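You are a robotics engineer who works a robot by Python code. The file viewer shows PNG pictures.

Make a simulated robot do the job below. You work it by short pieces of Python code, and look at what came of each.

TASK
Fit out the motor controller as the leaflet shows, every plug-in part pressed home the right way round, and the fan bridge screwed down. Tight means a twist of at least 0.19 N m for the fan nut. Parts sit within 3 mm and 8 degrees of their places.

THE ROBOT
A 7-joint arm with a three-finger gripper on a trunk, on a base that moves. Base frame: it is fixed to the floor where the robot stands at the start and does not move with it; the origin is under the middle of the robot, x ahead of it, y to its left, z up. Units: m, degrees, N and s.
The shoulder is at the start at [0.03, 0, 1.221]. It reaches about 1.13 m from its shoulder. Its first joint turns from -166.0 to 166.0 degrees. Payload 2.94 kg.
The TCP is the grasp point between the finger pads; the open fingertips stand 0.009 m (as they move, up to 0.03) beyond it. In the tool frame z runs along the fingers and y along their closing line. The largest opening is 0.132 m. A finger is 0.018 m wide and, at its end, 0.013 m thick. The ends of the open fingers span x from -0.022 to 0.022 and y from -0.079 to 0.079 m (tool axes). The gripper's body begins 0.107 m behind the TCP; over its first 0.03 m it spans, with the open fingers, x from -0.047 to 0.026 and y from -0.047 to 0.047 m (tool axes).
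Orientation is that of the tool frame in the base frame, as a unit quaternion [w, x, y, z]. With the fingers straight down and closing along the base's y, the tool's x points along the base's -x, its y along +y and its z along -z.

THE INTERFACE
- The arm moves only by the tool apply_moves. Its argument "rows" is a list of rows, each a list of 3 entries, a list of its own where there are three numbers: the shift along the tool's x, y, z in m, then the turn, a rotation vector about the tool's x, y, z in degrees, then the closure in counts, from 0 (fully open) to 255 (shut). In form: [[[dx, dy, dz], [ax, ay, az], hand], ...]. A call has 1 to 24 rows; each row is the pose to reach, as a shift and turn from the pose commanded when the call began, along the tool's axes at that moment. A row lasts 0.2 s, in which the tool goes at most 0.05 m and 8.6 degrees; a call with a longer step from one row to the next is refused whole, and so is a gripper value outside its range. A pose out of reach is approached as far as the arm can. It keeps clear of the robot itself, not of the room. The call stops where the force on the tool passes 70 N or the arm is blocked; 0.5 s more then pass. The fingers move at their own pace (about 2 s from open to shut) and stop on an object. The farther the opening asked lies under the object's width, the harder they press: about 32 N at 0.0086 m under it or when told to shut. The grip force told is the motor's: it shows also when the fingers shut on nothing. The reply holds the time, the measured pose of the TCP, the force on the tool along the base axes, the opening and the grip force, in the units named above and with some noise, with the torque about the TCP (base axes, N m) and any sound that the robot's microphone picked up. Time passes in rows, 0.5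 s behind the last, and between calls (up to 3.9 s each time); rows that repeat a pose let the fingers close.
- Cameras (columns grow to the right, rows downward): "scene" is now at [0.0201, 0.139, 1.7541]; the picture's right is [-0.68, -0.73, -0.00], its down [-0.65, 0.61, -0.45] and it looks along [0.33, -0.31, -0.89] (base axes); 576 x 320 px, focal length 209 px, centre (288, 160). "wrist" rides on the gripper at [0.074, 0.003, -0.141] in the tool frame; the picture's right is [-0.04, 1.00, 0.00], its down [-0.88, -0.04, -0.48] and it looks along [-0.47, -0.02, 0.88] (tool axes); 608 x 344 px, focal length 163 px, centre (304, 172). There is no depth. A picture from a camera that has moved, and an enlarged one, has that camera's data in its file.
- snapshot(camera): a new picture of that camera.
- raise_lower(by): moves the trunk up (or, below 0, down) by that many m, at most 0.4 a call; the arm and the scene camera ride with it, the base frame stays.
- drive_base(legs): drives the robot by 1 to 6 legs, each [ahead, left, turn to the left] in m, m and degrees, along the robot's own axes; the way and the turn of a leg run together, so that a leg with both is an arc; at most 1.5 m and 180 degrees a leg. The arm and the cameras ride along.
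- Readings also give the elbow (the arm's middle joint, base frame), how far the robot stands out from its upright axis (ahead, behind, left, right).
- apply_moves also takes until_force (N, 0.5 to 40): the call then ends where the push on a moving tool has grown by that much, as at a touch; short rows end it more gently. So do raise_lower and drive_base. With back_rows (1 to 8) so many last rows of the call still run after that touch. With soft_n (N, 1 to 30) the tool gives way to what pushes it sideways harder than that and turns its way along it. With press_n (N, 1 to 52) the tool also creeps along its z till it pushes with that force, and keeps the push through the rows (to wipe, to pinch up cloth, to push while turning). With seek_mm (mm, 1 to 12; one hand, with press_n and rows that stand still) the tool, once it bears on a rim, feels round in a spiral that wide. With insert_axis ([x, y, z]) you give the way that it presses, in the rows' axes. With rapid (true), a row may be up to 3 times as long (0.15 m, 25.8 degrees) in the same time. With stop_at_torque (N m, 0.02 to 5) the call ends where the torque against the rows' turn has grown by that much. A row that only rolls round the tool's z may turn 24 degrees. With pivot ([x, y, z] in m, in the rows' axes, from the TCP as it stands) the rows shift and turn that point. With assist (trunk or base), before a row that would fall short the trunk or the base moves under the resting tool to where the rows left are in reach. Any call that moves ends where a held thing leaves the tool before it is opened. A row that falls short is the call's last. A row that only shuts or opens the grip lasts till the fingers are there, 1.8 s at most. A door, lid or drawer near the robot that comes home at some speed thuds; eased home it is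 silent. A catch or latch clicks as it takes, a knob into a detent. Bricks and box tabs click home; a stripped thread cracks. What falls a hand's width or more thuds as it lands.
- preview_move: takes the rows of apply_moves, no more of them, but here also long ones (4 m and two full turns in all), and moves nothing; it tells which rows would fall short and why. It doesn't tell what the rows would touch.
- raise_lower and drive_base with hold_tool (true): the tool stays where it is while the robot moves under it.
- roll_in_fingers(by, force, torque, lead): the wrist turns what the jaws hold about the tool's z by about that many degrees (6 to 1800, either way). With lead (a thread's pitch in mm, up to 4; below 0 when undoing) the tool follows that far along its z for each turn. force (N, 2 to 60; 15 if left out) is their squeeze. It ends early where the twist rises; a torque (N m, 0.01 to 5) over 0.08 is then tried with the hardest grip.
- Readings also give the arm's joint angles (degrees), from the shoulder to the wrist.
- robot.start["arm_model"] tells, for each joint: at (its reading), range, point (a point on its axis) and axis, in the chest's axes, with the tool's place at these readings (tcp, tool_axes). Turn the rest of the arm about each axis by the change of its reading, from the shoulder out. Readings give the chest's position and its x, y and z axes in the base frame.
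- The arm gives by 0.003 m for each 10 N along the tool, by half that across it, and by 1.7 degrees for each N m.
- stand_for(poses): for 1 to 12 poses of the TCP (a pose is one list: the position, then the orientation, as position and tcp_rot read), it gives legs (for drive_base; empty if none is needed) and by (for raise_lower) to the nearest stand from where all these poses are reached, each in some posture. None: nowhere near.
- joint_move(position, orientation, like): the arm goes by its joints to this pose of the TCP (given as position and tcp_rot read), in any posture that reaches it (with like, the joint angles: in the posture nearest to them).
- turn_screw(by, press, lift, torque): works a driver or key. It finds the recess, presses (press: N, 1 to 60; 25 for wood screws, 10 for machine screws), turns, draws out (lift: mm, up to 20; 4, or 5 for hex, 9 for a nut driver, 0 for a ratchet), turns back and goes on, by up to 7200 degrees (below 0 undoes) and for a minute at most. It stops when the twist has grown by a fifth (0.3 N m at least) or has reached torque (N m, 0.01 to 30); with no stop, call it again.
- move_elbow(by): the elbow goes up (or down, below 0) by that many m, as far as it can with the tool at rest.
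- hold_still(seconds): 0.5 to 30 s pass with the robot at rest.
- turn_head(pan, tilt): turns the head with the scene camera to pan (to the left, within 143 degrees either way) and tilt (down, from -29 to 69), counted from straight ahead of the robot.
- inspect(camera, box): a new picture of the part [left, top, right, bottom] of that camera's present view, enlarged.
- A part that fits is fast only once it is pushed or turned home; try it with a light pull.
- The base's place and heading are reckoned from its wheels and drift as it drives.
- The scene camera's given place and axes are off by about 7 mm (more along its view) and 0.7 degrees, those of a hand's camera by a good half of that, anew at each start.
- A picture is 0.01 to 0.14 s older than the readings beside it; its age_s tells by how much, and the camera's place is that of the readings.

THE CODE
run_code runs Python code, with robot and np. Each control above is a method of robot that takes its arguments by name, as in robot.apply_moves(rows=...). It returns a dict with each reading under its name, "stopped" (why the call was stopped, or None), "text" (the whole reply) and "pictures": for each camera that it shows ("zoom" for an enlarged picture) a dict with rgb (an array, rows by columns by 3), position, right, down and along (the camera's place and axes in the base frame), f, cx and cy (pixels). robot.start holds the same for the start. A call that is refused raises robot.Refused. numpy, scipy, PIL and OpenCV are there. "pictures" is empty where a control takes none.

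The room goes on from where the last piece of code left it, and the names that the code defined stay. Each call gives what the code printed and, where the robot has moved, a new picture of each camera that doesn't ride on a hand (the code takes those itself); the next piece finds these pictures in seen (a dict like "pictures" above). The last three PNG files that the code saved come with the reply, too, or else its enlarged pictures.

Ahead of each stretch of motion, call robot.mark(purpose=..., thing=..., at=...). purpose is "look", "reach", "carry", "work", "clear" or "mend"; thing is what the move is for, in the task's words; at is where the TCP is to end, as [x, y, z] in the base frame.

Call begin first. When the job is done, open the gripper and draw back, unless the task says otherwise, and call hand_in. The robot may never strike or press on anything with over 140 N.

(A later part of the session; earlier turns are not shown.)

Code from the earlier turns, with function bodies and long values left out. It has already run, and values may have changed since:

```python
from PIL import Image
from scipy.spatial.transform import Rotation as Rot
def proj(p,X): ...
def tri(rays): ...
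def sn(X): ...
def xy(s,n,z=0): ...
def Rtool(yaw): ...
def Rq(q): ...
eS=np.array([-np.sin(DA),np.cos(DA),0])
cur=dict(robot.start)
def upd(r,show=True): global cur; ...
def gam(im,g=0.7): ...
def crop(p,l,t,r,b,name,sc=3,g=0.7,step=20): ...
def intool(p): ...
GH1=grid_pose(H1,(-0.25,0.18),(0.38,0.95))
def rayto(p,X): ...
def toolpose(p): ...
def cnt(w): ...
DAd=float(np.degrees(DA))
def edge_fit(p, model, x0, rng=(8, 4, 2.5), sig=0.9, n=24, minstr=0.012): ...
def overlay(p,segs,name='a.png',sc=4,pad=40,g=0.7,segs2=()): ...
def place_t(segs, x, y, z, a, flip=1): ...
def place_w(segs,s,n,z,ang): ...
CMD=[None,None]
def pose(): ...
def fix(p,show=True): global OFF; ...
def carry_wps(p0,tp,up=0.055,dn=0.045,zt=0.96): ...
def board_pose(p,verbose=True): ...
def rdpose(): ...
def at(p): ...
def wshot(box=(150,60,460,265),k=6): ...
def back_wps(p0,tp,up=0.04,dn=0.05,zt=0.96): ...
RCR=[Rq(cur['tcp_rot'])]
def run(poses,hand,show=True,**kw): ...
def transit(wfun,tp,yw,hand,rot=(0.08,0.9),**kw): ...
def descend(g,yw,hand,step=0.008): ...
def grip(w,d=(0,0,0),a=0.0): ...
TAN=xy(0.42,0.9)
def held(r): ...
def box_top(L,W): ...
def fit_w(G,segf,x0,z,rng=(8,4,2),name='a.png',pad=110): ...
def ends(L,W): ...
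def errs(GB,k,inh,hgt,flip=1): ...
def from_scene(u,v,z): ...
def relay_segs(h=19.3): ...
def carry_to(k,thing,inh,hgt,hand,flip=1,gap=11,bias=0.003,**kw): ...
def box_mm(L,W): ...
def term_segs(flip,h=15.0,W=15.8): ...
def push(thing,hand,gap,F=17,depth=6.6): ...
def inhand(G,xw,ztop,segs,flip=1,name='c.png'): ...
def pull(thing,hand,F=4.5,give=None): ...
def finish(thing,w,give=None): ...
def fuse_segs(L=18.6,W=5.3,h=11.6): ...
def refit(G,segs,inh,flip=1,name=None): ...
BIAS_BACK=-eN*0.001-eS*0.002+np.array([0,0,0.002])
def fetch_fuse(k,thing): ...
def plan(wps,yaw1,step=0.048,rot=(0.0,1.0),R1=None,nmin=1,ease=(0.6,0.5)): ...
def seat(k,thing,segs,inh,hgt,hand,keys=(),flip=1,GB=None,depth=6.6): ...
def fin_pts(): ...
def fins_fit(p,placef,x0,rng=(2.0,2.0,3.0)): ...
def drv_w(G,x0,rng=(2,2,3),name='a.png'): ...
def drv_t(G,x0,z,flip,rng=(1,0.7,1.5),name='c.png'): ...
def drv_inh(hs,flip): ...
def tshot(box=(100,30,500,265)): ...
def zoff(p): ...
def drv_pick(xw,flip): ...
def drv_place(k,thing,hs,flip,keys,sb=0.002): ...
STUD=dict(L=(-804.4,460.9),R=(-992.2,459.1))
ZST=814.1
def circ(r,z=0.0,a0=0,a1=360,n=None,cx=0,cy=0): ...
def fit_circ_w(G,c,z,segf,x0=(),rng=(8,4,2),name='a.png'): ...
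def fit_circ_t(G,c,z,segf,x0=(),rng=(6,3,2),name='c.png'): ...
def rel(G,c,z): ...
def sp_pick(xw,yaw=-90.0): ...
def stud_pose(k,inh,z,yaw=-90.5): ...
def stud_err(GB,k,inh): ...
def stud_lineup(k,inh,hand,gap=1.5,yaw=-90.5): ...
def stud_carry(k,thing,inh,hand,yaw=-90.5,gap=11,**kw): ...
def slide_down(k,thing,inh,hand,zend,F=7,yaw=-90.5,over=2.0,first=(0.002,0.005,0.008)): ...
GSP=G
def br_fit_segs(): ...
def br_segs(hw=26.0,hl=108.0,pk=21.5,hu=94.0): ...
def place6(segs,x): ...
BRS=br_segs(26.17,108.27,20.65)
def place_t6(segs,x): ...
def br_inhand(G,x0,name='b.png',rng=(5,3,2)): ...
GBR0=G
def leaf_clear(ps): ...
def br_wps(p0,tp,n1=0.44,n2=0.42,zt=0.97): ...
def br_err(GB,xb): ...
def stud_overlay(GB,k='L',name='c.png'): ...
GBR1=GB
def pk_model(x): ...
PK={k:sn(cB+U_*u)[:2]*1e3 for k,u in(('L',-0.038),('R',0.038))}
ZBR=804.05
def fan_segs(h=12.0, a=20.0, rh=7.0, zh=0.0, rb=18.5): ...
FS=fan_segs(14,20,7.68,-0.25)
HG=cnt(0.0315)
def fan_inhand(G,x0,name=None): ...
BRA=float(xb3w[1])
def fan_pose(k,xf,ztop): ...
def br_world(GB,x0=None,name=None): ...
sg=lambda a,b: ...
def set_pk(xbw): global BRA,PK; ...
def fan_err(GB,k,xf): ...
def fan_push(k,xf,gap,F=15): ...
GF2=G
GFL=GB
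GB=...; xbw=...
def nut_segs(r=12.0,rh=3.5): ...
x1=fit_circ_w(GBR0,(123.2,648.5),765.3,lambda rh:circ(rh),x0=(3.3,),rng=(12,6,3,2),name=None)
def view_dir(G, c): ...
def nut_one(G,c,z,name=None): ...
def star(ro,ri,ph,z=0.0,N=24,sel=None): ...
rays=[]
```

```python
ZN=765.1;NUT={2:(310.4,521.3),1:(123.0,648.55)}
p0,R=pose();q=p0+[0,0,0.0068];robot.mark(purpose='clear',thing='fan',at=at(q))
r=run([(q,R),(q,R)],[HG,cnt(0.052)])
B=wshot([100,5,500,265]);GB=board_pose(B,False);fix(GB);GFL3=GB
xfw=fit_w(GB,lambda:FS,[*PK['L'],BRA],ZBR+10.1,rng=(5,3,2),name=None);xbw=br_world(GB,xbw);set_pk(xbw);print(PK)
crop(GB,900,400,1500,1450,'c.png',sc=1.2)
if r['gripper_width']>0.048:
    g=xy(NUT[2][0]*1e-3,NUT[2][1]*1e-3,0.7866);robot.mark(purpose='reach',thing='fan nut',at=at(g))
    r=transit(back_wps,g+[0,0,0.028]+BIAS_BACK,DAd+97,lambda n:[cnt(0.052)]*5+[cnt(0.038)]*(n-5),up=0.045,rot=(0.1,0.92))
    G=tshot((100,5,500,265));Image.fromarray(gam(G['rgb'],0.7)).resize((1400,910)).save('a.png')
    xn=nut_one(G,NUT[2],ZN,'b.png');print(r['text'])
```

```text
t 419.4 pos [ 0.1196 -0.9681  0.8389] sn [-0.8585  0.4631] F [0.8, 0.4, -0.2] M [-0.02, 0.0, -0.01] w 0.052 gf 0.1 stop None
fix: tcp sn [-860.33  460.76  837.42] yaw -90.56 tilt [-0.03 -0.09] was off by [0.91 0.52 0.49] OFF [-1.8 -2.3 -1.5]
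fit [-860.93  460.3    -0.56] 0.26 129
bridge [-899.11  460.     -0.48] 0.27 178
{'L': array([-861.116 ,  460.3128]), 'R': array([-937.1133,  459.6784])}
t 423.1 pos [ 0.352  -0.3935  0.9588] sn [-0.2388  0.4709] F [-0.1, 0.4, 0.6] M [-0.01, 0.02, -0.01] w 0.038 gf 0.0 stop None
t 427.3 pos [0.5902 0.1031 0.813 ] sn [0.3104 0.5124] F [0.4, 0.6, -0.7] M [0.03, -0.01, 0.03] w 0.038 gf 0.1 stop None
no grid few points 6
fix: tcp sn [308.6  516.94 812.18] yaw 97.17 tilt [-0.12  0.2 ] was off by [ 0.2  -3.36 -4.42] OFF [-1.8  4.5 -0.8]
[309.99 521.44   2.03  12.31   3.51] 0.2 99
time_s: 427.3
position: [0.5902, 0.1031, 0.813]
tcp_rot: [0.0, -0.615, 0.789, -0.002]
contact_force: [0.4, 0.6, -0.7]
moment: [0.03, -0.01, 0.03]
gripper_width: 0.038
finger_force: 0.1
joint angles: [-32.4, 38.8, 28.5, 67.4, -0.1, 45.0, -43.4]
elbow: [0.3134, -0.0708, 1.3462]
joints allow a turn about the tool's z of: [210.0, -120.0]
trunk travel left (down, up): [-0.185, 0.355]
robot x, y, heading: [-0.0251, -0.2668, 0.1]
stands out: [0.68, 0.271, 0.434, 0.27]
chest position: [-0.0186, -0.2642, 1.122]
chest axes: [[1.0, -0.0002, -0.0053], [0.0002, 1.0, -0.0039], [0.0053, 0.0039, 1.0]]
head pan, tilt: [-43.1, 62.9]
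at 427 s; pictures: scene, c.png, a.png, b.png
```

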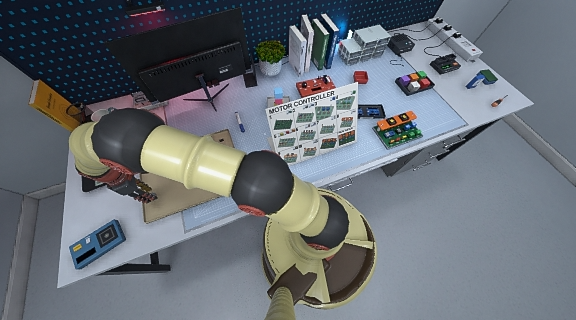

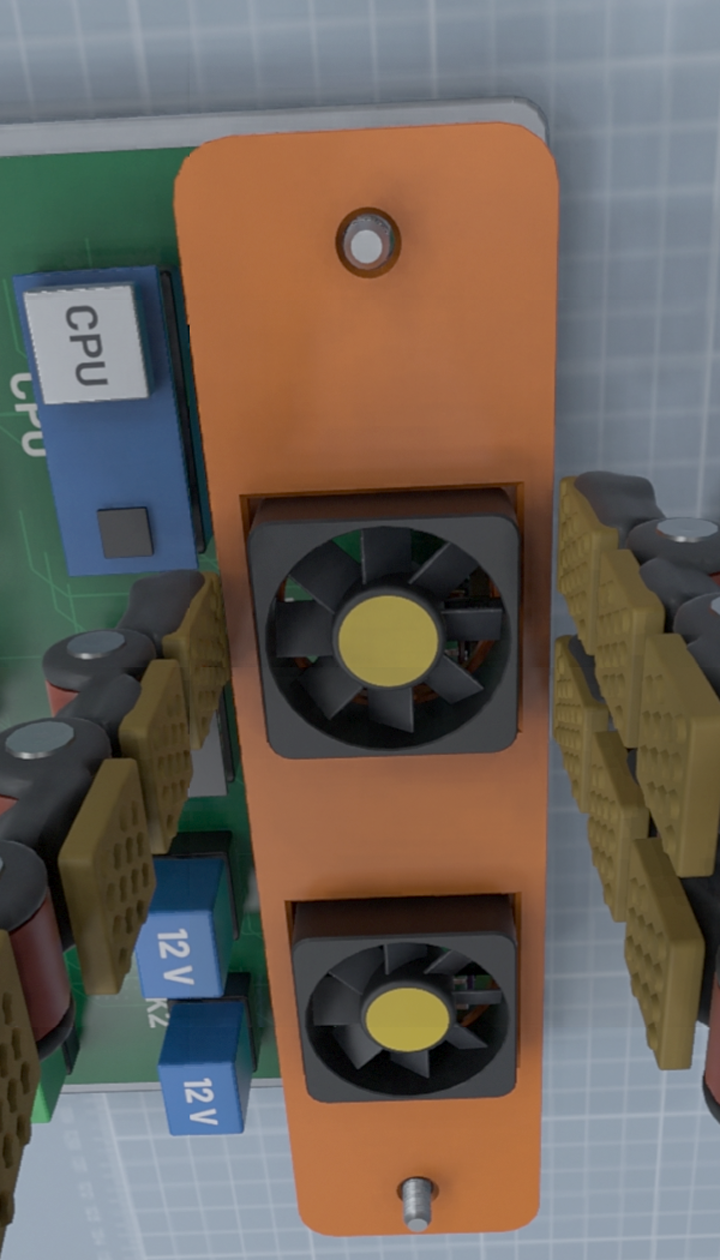

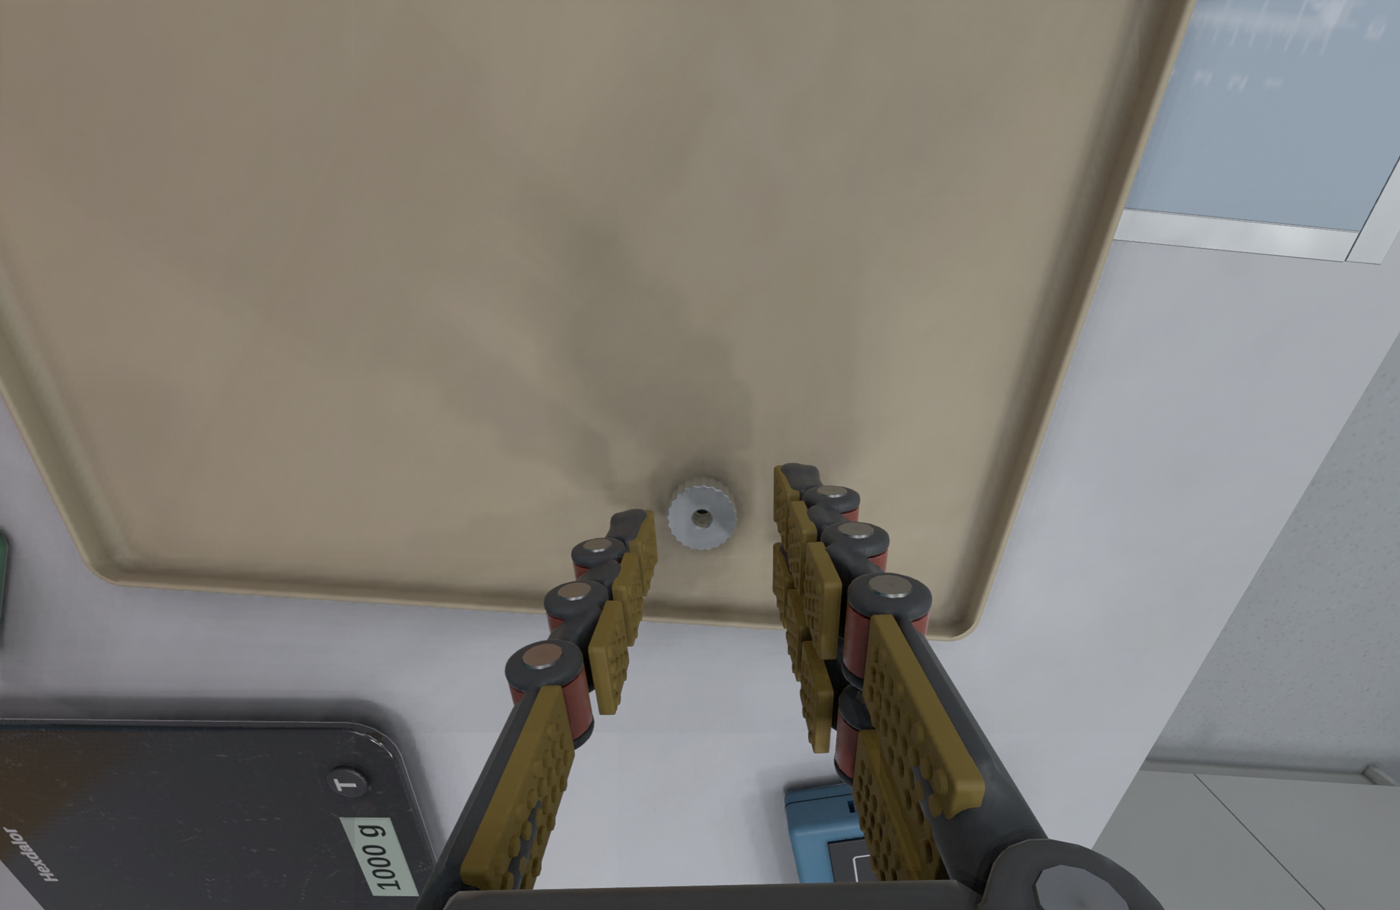

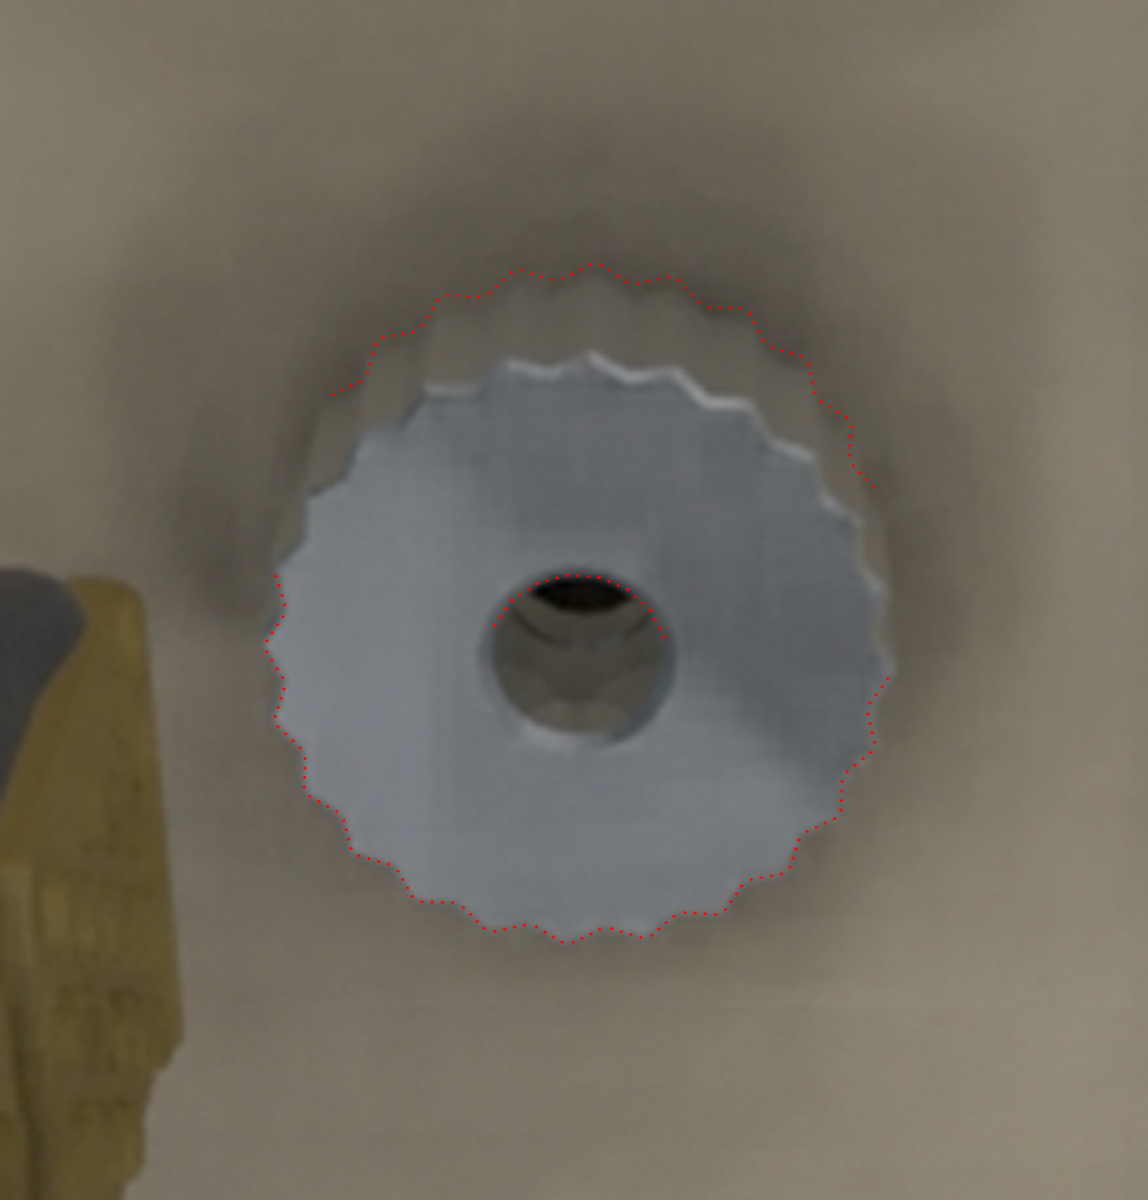

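```python
RN=12.3
def nut_model(ph,ro=RN,rh=3.6): return star(ro,ro-0.8,ph,sel=(0,95))+star(ro,ro-0.8,ph,sel=(180,45))+circ(rh,a0=110,a1=250)
def nut_t(G,c,z,name='c.png',free=False,phs=(0,4,8,11),part=False):
    T=intool(G);best=None
    for ph in phs:
        mod=(lambda p,ro,rh:star(ro,ro-0.8,p,sel=(0,50))+star(ro,ro-0.8,p,sel=(180,50))+circ(rh,a0=110,a1=250)) if part else nut_model
        f=(lambda x:place_t(mod(x[2],RN,x[3]),x[0],x[1],x[4],0)) if free else (lambda x:place_t(mod(x[2],x[4],x[3]),x[0],x[1],z,0))
        x,m,n=edge_fit(T,f,[c[0],c[1],ph,3.6,z if free else RN],rng=(4,3,2))
        if best is None or m<best[1]: best=(x,m,n,f)
    x,m,n,f=best;print('nut in tool',np.round(x,2),'z',round(z,2),round(m,2),n)
    if name: overlay(T,f(x),name,pad=70,sc=6)
    return x
yw=DAd+97;Rn=Rtool(yw)
g=xy(xn[0]*1e-3,xn[1]*1e-3,0.7866)-Rn[:,1]*0.0003
r=descend(g,yw,cnt(0.038),step=0.009)
G=tshot((100,5,500,265));q=rel(G,xn,ZN);print(q)
xt=nut_t(G,q,q[2])
```

```text
t 428.4 pos [0.5964 0.1032 0.7868] sn [0.3128 0.5182] F [0.9, 0.5, 0.4] M [-0.03, 0.01, 0.0] w 0.038 gf 0.0 stop None
no grid few points 1
fix: tcp sn [310.84 521.65 787.04] yaw 97.17 tilt [-0.06  0.1 ] was off by [ 0.82 -0.09  0.44] OFF [-2.   3.5  0.2]
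[ 0.7934  0.3509 21.9398]
nut in tool [-0.15  0.44  8.91  3.25 12.42] z 21.94 0.41 68
at 428 s; pictures: scene, c.png
```

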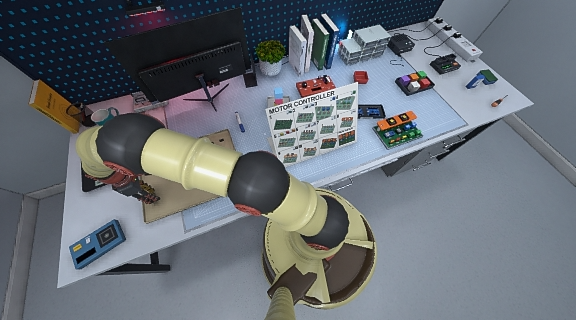

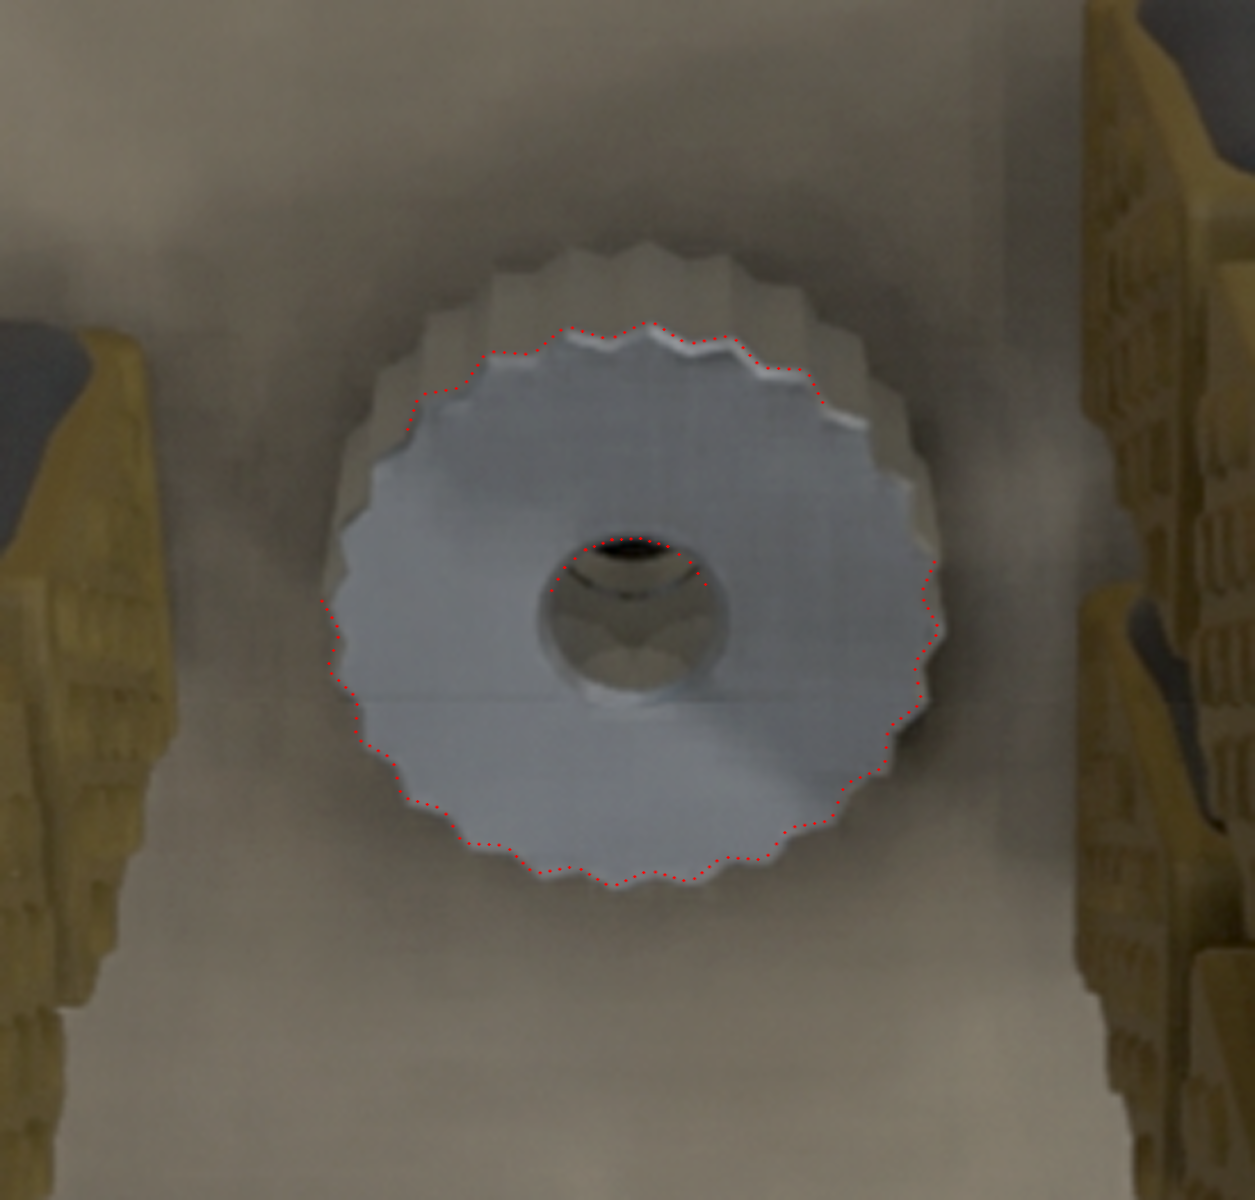

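```python
HG=cnt(0.0165)
r=grip(0.0165)
G=tshot((100,5,500,265));GN2=G;q=rel(G,xn,ZN);print(q)
def nut_model(ph,ro=RN,rh=3.6): return star(ro,ro-0.8,ph,sel=(0,60))+star(ro-0.0,ro-0.8,ph,z=-10,sel=(180,50))
def nut_t(G,c,z,name='c.png',phs=(0,4,8,11),ro=12.4):
    T=intool(G);best=None
    for ph in phs:
        f=lambda x:place_t(star(x[3],x[3]-0.8,x[2],sel=(0,60))+star(x[3],x[3]-0.8,x[2],z=-x[4],sel=(180,50)),x[0],x[1],z,0)
        x,m,n=edge_fit(T,f,[c[0],c[1],ph,ro,10],rng=(4,3,2),minstr=0.006)
        if best is None or m<best[1]: best=(x,m,n,f)
    x,m,n,f=best;print('nut in tool',np.round(x,2),'z',round(z,2),round(m,2),n)
    if name: overlay(T,f(x)+place_t(circ(3.75)+star(x[3],x[3]-0.8,x[2],sel=(180,60)),x[0],x[1],z,0),name,pad=70,sc=6)
    return x
xt=nut_t(G,(0,0.4),q[2])
```

```text
t 429.7 pos [0.5967 0.1022 0.7867] sn [0.312  0.5188] F [-0.5, 0.2, -0.7] M [-0.03, -0.01, -0.01] w 0.024 gf 22.1 stop None
  >> mean force: [0.13, 0.08, -0.11]
no grid few points 1
fix: tcp sn [310.55 522.48 787.24] yaw 96.67 tilt [-0.22  0.14] was off by [-0.29  0.83  0.2 ] OFF [-1.4  3.7  0.5]
[ 0.3491  1.1406 22.1347]
nut in tool [-0.82  0.32  9.53 12.52  9.81] z 22.13 0.16 89
at 430 s; pictures: scene, c.png
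```

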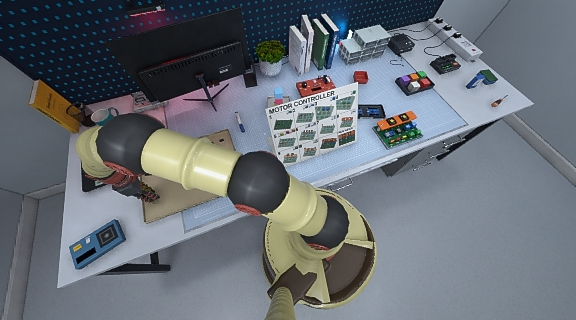

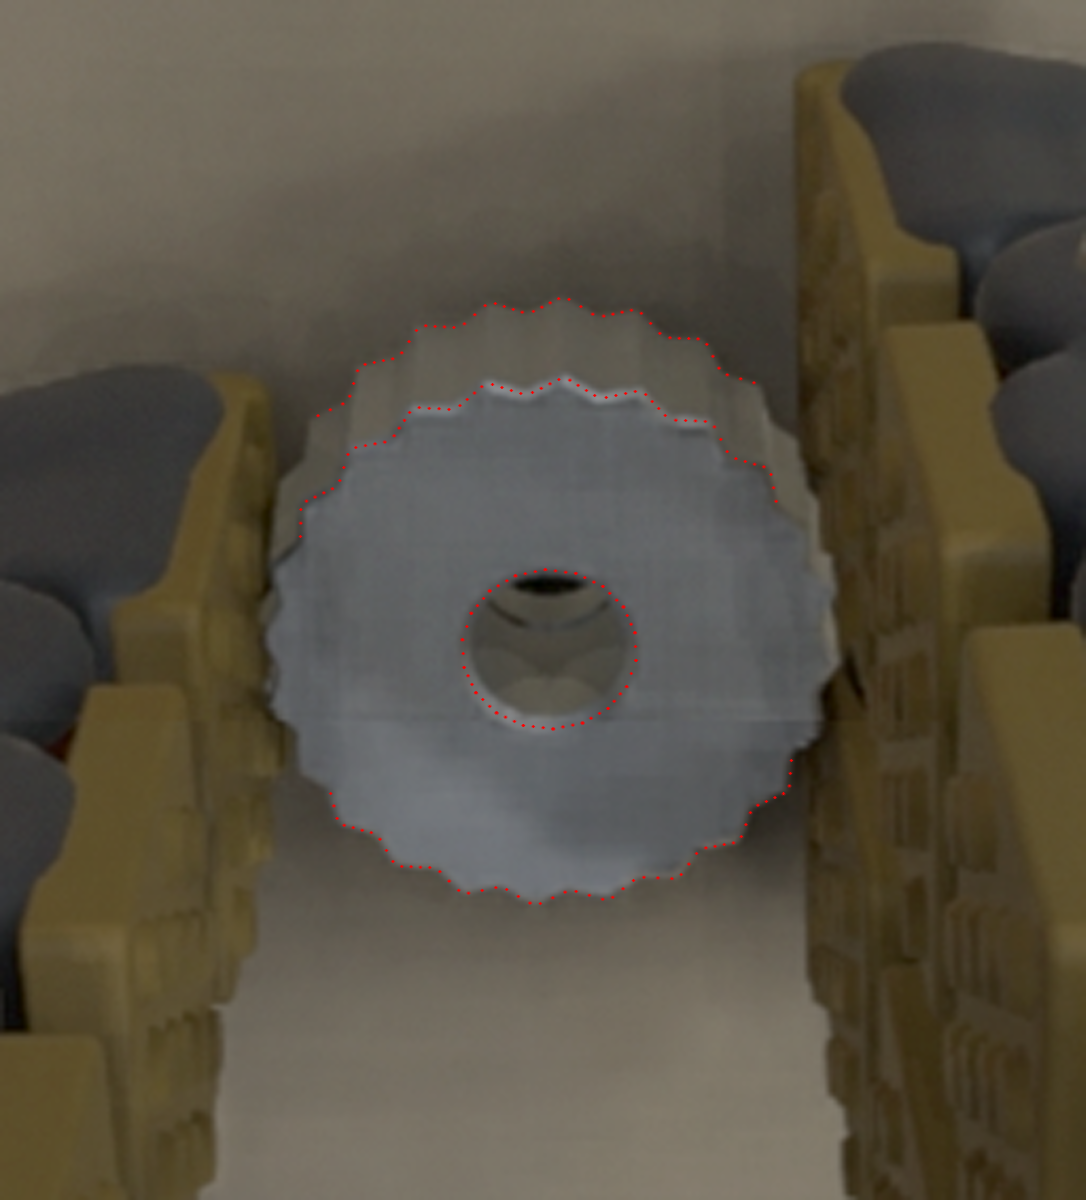

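```python
inh=[-0.75,0.32,36.0,0]
YN=60.0
tp,yw=stud_pose('R',inh,ZST+10,YN);robot.mark(purpose='carry',thing='fan nut',at=at(stud_pose('R',inh,ZST-1,YN)[0]))
r=transit(carry_wps,tp+eS*0.002,yw,HG,up=0.06,dn=0.05)
B=wshot([100,5,500,265]);GB=board_pose(B,True);fix(GB);print(r['text'])
Image.fromarray(gam(GB['rgb'],0.7)).resize((1400,910)).save('a.png')
xt=nut_t(GB,xt[:2],22.0,phs=(xt[2],))
stud_err(GB,'R',inh)
```

```text
t 434.3 pos [ 0.2953 -0.5023  0.9632] sn [-0.3607  0.4576] F [-0.6, 0.1, 0.5] M [0.01, 0.01, -0.01] w 0.024 gf 22.0 stop None
t 438.7 pos [ 0.0712 -1.093   0.8648] sn [-0.9925  0.4634] F [-0.5, -0.1, -1.2] M [0.0, 0.02, -0.03] w 0.024 gf 22.3 stop None
n 1189 mad 0.075 dpos mm [-0.0749 -0.4498 -0.6224] drot(cam) deg [-0.0158  0.1682 -0.0021] sd [0.0668 0.0709 0.0692]
cell [[12.7, 0.0, 0.0], [10.5, -1.0, 0.0]]
fix: tcp sn [-993.15  460.98  864.11] yaw 60.43 tilt [ 0.02 -0.2 ] was off by [-1.94  1.95  4.01] OFF [-0.7 -2.4 -0.7]
time_s: 438.7
position: [0.0712, -1.093, 0.8648]
tcp_rot: [-0.001, -0.334, 0.942, 0.0]
contact_force: [-0.5, -0.1, -1.2]
moment: [0.0, 0.02, -0.03]
gripper_width: 0.024
finger_force: 22.3
joint angles: [85.5, 61.4, 11.7, 39.1, -0.1, 67.4, -124.5]
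elbow: [0.0366, -0.6853, 1.2553]
joints allow a turn about the tool's z of: [290.0, -40.0]
trunk travel left (down, up): [-0.185, 0.355]
robot x, y, heading: [-0.0252, -0.2668, 0.1]
stands out: [0.27, 0.271, 0.27, 0.89]
chest position: [-0.0215, -0.2749, 1.1228]
chest axes: [[1.0, -0.0001, -0.001], [0.0002, 1.0, 0.0059], [0.001, -0.0059, 1.0]]
head pan, tilt: [-43.1, 62.9]
nut in tool [-0.82  0.2   9.69 12.38 10.56] z 22.0 0.24 90
err s,n,gap [ 0.07  1.82 14.01]
at 439 s; pictures: scene, a.png, c.png
```

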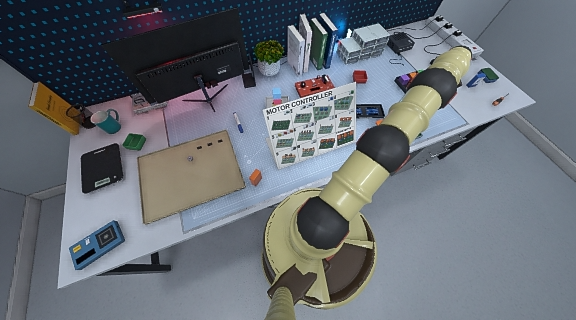

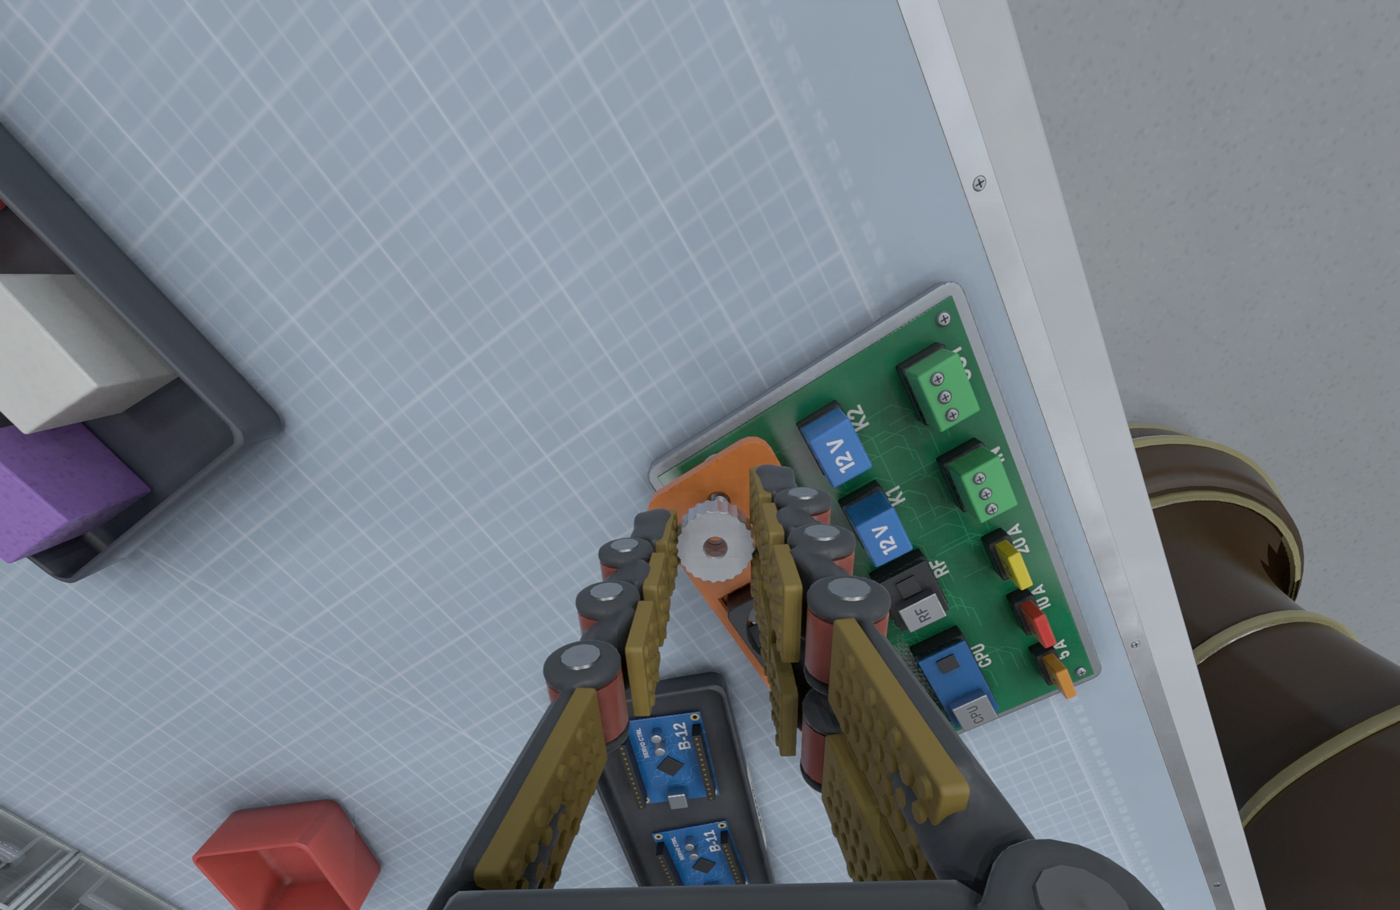

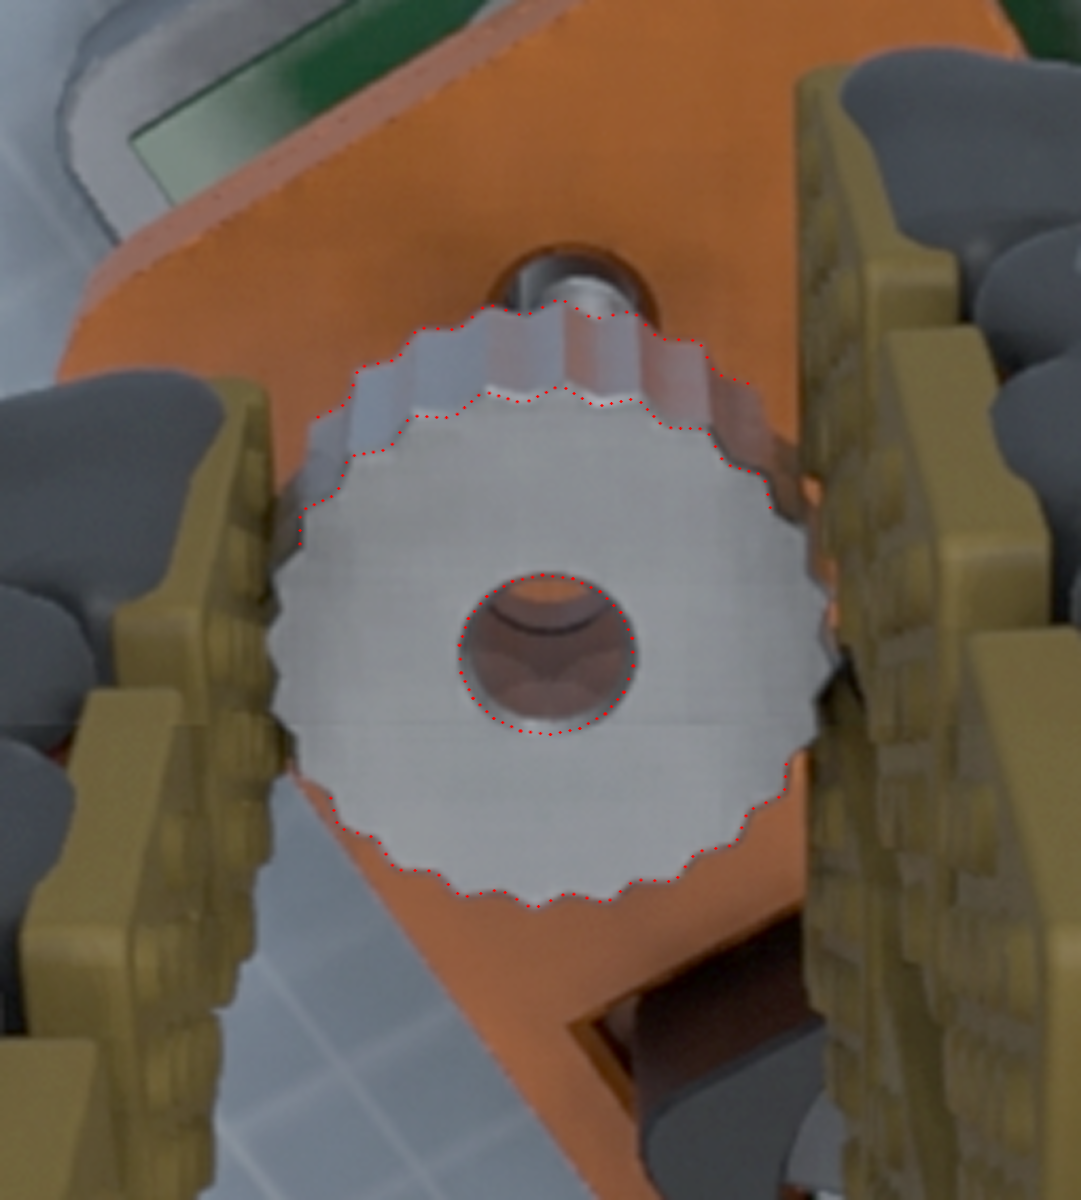

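```python
overlay(GB,place_w(BRS[18:36]+[sg((108.27,-15),(108.27,15)),sg((70,26.17),(98,26.17))],xbw[0],xbw[1],ZBR,xbw[2]),'b.png',pad=40,sc=6,segs2=place_w(circ(3.0),*STUD['R'],ZBR,0))
inh=[-0.8,0.26,36.0,0]
tp,yw=stud_pose('R',inh,ZST+1.8,YN);d=tp-pose()[0];comp=TAN*0.0006 if d@TAN>0.0003 else 0*TAN
descend(tp+comp,yw,HG,step=0.005)
B=wshot([100,5,500,265]);GB=board_pose(B,False);fix(GB)
xt=nut_t(GB,xt[:2],22.0,phs=(xt[2],));e=stud_err(GB,'R',inh)
```

```text
t 439.6 pos [ 0.0702 -1.0902  0.8515] sn [-0.9902  0.4614] F [1.4, -0.1, -0.3] M [0.01, 0.02, 0.0] w 0.024 gf 21.9 stop None
fix: tcp sn [-992.14  459.09  851.61] yaw 59.92 tilt [-0.05  0.15] was off by [ 1.09  0.14 -0.29] OFF [-1.9 -2.3  0.1]
nut in tool [-0.73  0.22  9.62 12.46 10.17] z 22.0 0.23 90
err s,n,gap [1.05 0.24 1.51]
at 440 s; pictures: scene, b.png, c.png
```

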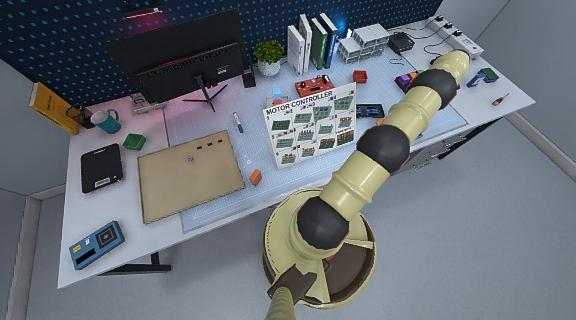

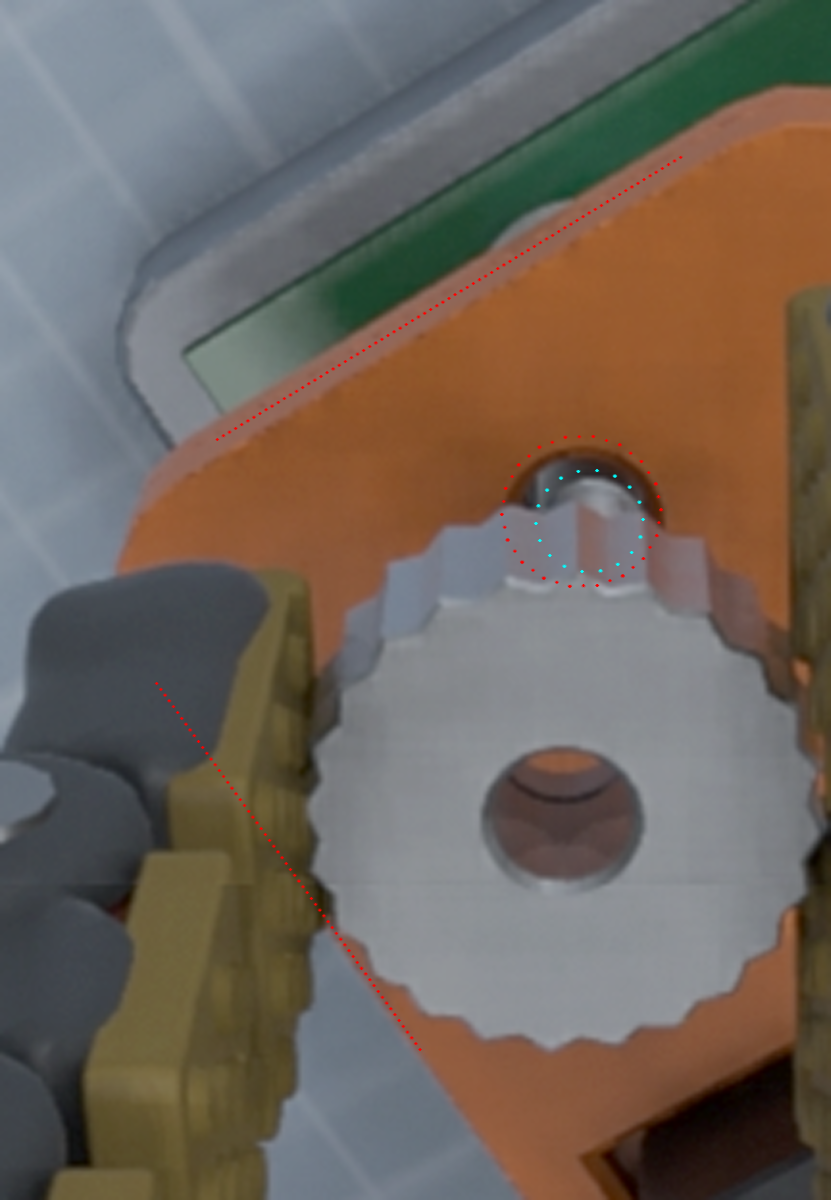

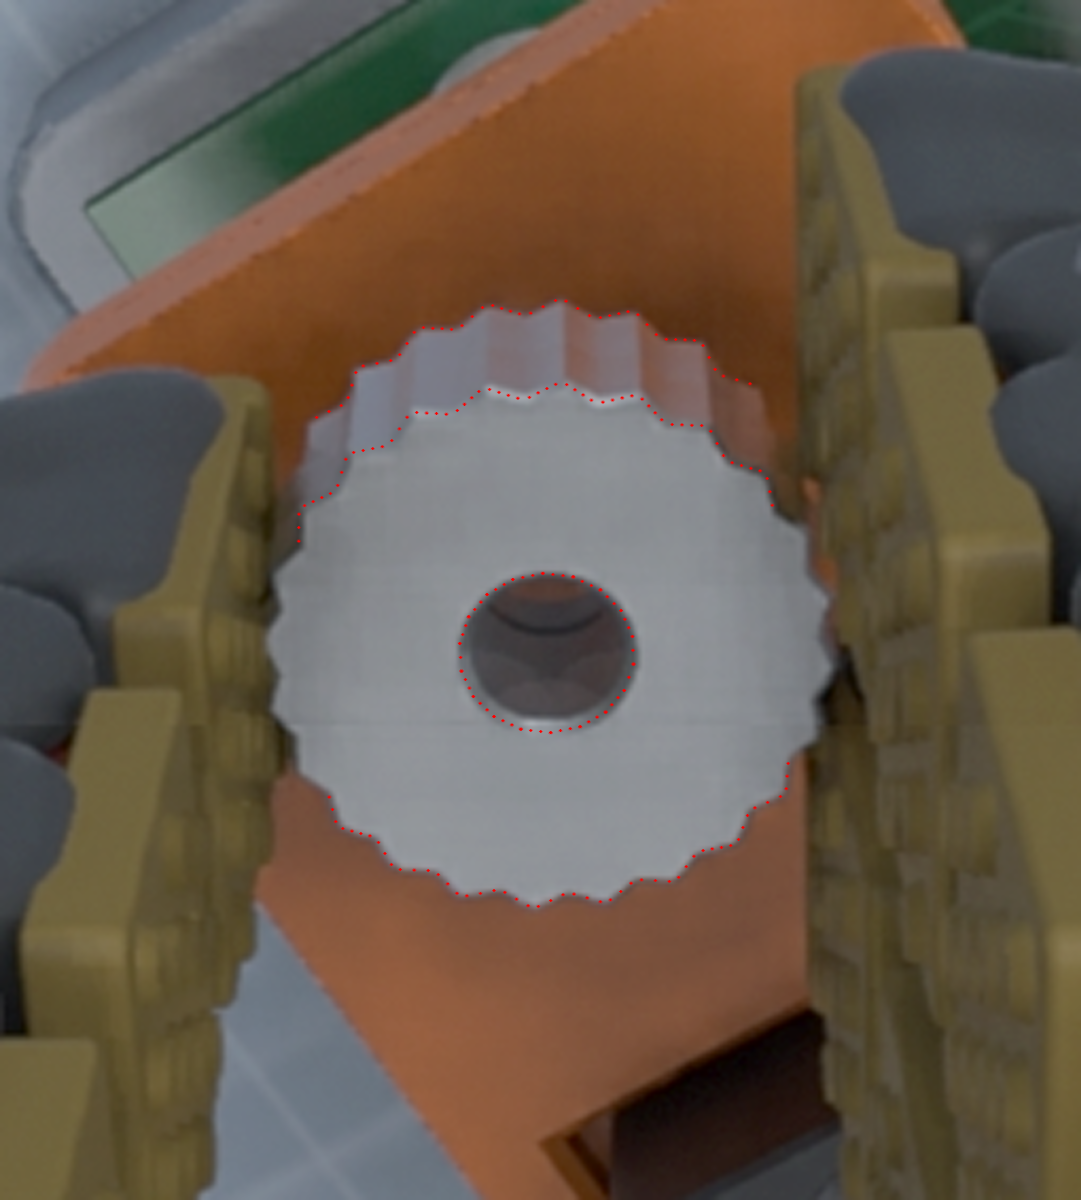

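```python
def nut_down(k,inh,yaw,F=4,Lt=0.012):
    p0,R=pose();tp,yw=stud_pose(k,inh,ZST,yaw);R1=Rtool(yw)
    ds=[0.0005]+list(np.arange(0.0018,Lt+1e-6,0.0013))
    robot.mark(purpose='carry',thing='fan nut',at=at(tp-[0,0,0.002]))
    return run([(np.array([tp[0],tp[1],p0[2]-d]),R1) for d in ds],HG,until_force=F)
r=nut_down('R',inh,YN);print(r['text'])
c0=pose()[0]
B=wshot([100,5,500,265]);GB=board_pose(B,False);print(sn(toolpose(GB)[0])*1e3,sn(c0)*1e3)
xt=nut_t(GB,xt[:2],22.0,phs=(xt[2],));e=stud_err(GB,'R',inh)
```

```text
t 441.6 pos [ 0.0694 -1.0909  0.8452] sn [-0.9912  0.4609] F [2.5, 1.5, 0.3] M [0.0, -0.01, -0.01] w 0.024 gf 22.3 stop stopped in row 8: the force on the tool changed by as much as was asked; the commanded pose now lies on the row's line, as far along as the tool got
  >> stopped in row 8: the force on the tool changed by as much as was asked; the commanded pose now lies on the row's line, as far along as the tool got
time_s: 441.6
position: [0.0694, -1.0909, 0.8452]
tcp_rot: [0.001, -0.329, 0.944, -0.001]
contact_force: [2.5, 1.5, 0.3]
moment: [0.0, -0.01, -0.01]
gripper_width: 0.024
finger_force: 22.3
joint angles: [85.8, 62.2, 12.4, 39.2, 0.2, 65.7, -124.4]
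elbow: [0.0397, -0.6889, 1.2468]
joints allow a turn about the tool's z of: [290.0, -40.0]
trunk travel left (down, up): [-0.188, 0.352]
robot x, y, heading: [-0.0251, -0.2668, 0.1]
stands out: [0.27, 0.271, 0.27, 0.889]
chest position: [-0.0212, -0.2747, 1.1228]
chest axes: [[1.0, -0.0001, -0.0013], [0.0001, 1.0, 0.0058], [0.0013, -0.0058, 1.0]]
head pan, tilt: [-43.1, 62.9]
stopped in row 8: the force on the tool changed by as much as was asked; the commanded pose now lies on the row's line, as far along as the tool got
[-993.0209  458.9766  844.7791] [-991.6862  458.8243  845.1108]
nut in tool [-0.73  0.22  9.52 12.49  9.94] z 22.0 0.22 90
err s,n,gap [ 0.21  0.11 -5.32]
at 442 s; pictures: scene, c.png
```

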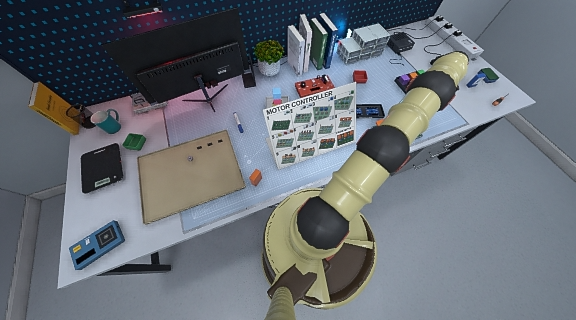

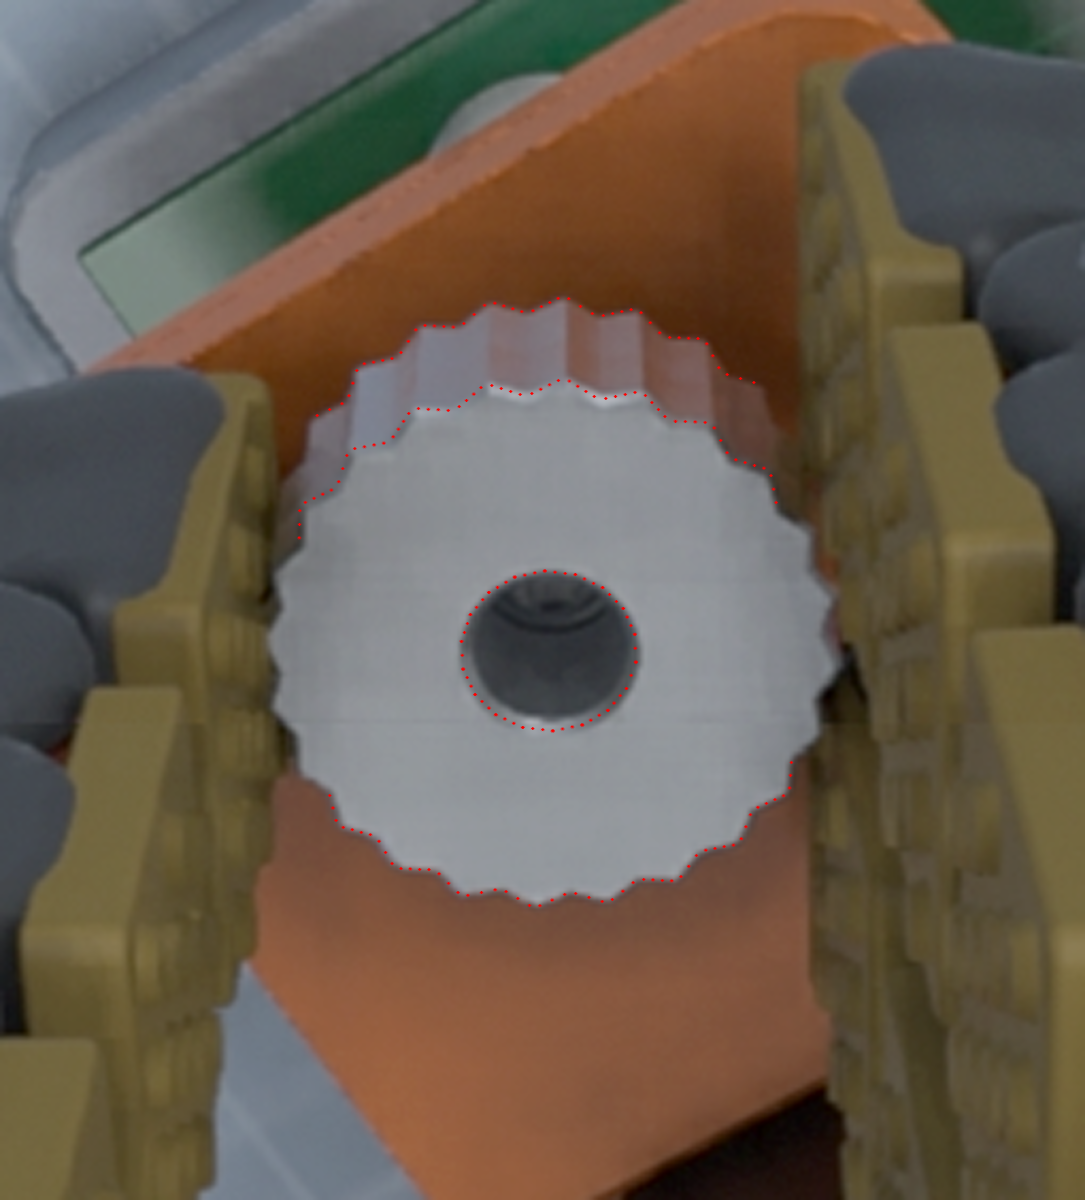

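```python
def turn_rows(total,c,hand,step=8.4):
    n=int(np.ceil(abs(total)/step));rows=[]
    for i in range(n):
        th=total*(i+1)/n;Rz=Rot.from_rotvec([0,0,np.radians(th)]).as_matrix();cc=np.array([c[0],c[1],0])*1e-3
        rows.append([list(map(float,cc-Rz@cc)),[0.0,0.0,float(th)],float(hand)])
    return rows
GN_a=GB;z0=cur['position'][2]
robot.mark(purpose='work',thing='fan nut',at=at(stud_pose('R',inh,ZBR,-90)[0]))
r=upd(robot.apply_moves(rows=turn_rows(150,(-0.73,0.22),HG),press_n=4,stop_at_torque=0.15));print(r['text'])
CMD[0]=rdpose()[0];RCR[0]=Rq(cur['tcp_rot']);CMD[1]=RCR[0].copy()
B=wshot([100,5,500,265]);GB=board_pose(B,False);fix(GB)
xt=nut_t(GB,xt[:2],22.0,phs=(xt[2],));e=stud_err(GB,'R',inh)
Image.fromarray(gam(GB['rgb'],0.7)).resize((1400,910)).save('a.png')
```

```text
t 445.6 pos [ 0.0687 -1.0896  0.8439] sn [-0.9902  0.4598] F [1.8, 3.5, 3.8] M [0.12, -0.04, 0.03] w 0.024 gf 21.7 stop None
time_s: 445.6
position: [0.0687, -1.0896, 0.8439]
tcp_rot: [-0.001, 0.825, 0.565, -0.001]
contact_force: [1.8, 3.5, 3.8]
moment: [0.12, -0.04, 0.03]
gripper_width: 0.024
finger_force: 21.7
joint angles: [85.6, 62.7, 11.9, 39.4, 0.0, 65.9, 25.6]
elbow: [0.0405, -0.6924, 1.2443]
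joints allow a turn about the tool's z of: [140.0, -190.0]
trunk travel left (down, up): [-0.188, 0.352]
robot x, y, heading: [-0.0252, -0.2668, 0.1]
stands out: [0.27, 0.271, 0.27, 0.872]
chest position: [-0.0219, -0.2734, 1.1227]
chest axes: [[1.0, -0.0002, -0.0011], [0.0002, 1.0, 0.0048], [0.0011, -0.0048, 1.0]]
head pan, tilt: [-43.1, 62.9]
fix: tcp sn [-991.69  458.86  844.24] yaw -89.79 tilt [-0.04 -0.03] was off by [-0.96  1.15  0.43] OFF [-1.5 -0.9  0.3]
nut in tool [-0.64  0.25  9.75 12.44  9.66] z 22.0 0.25 90
err s,n,gap [-0.12 -0.02 -5.86]
at 446 s; pictures: scene, c.png, a.png
```

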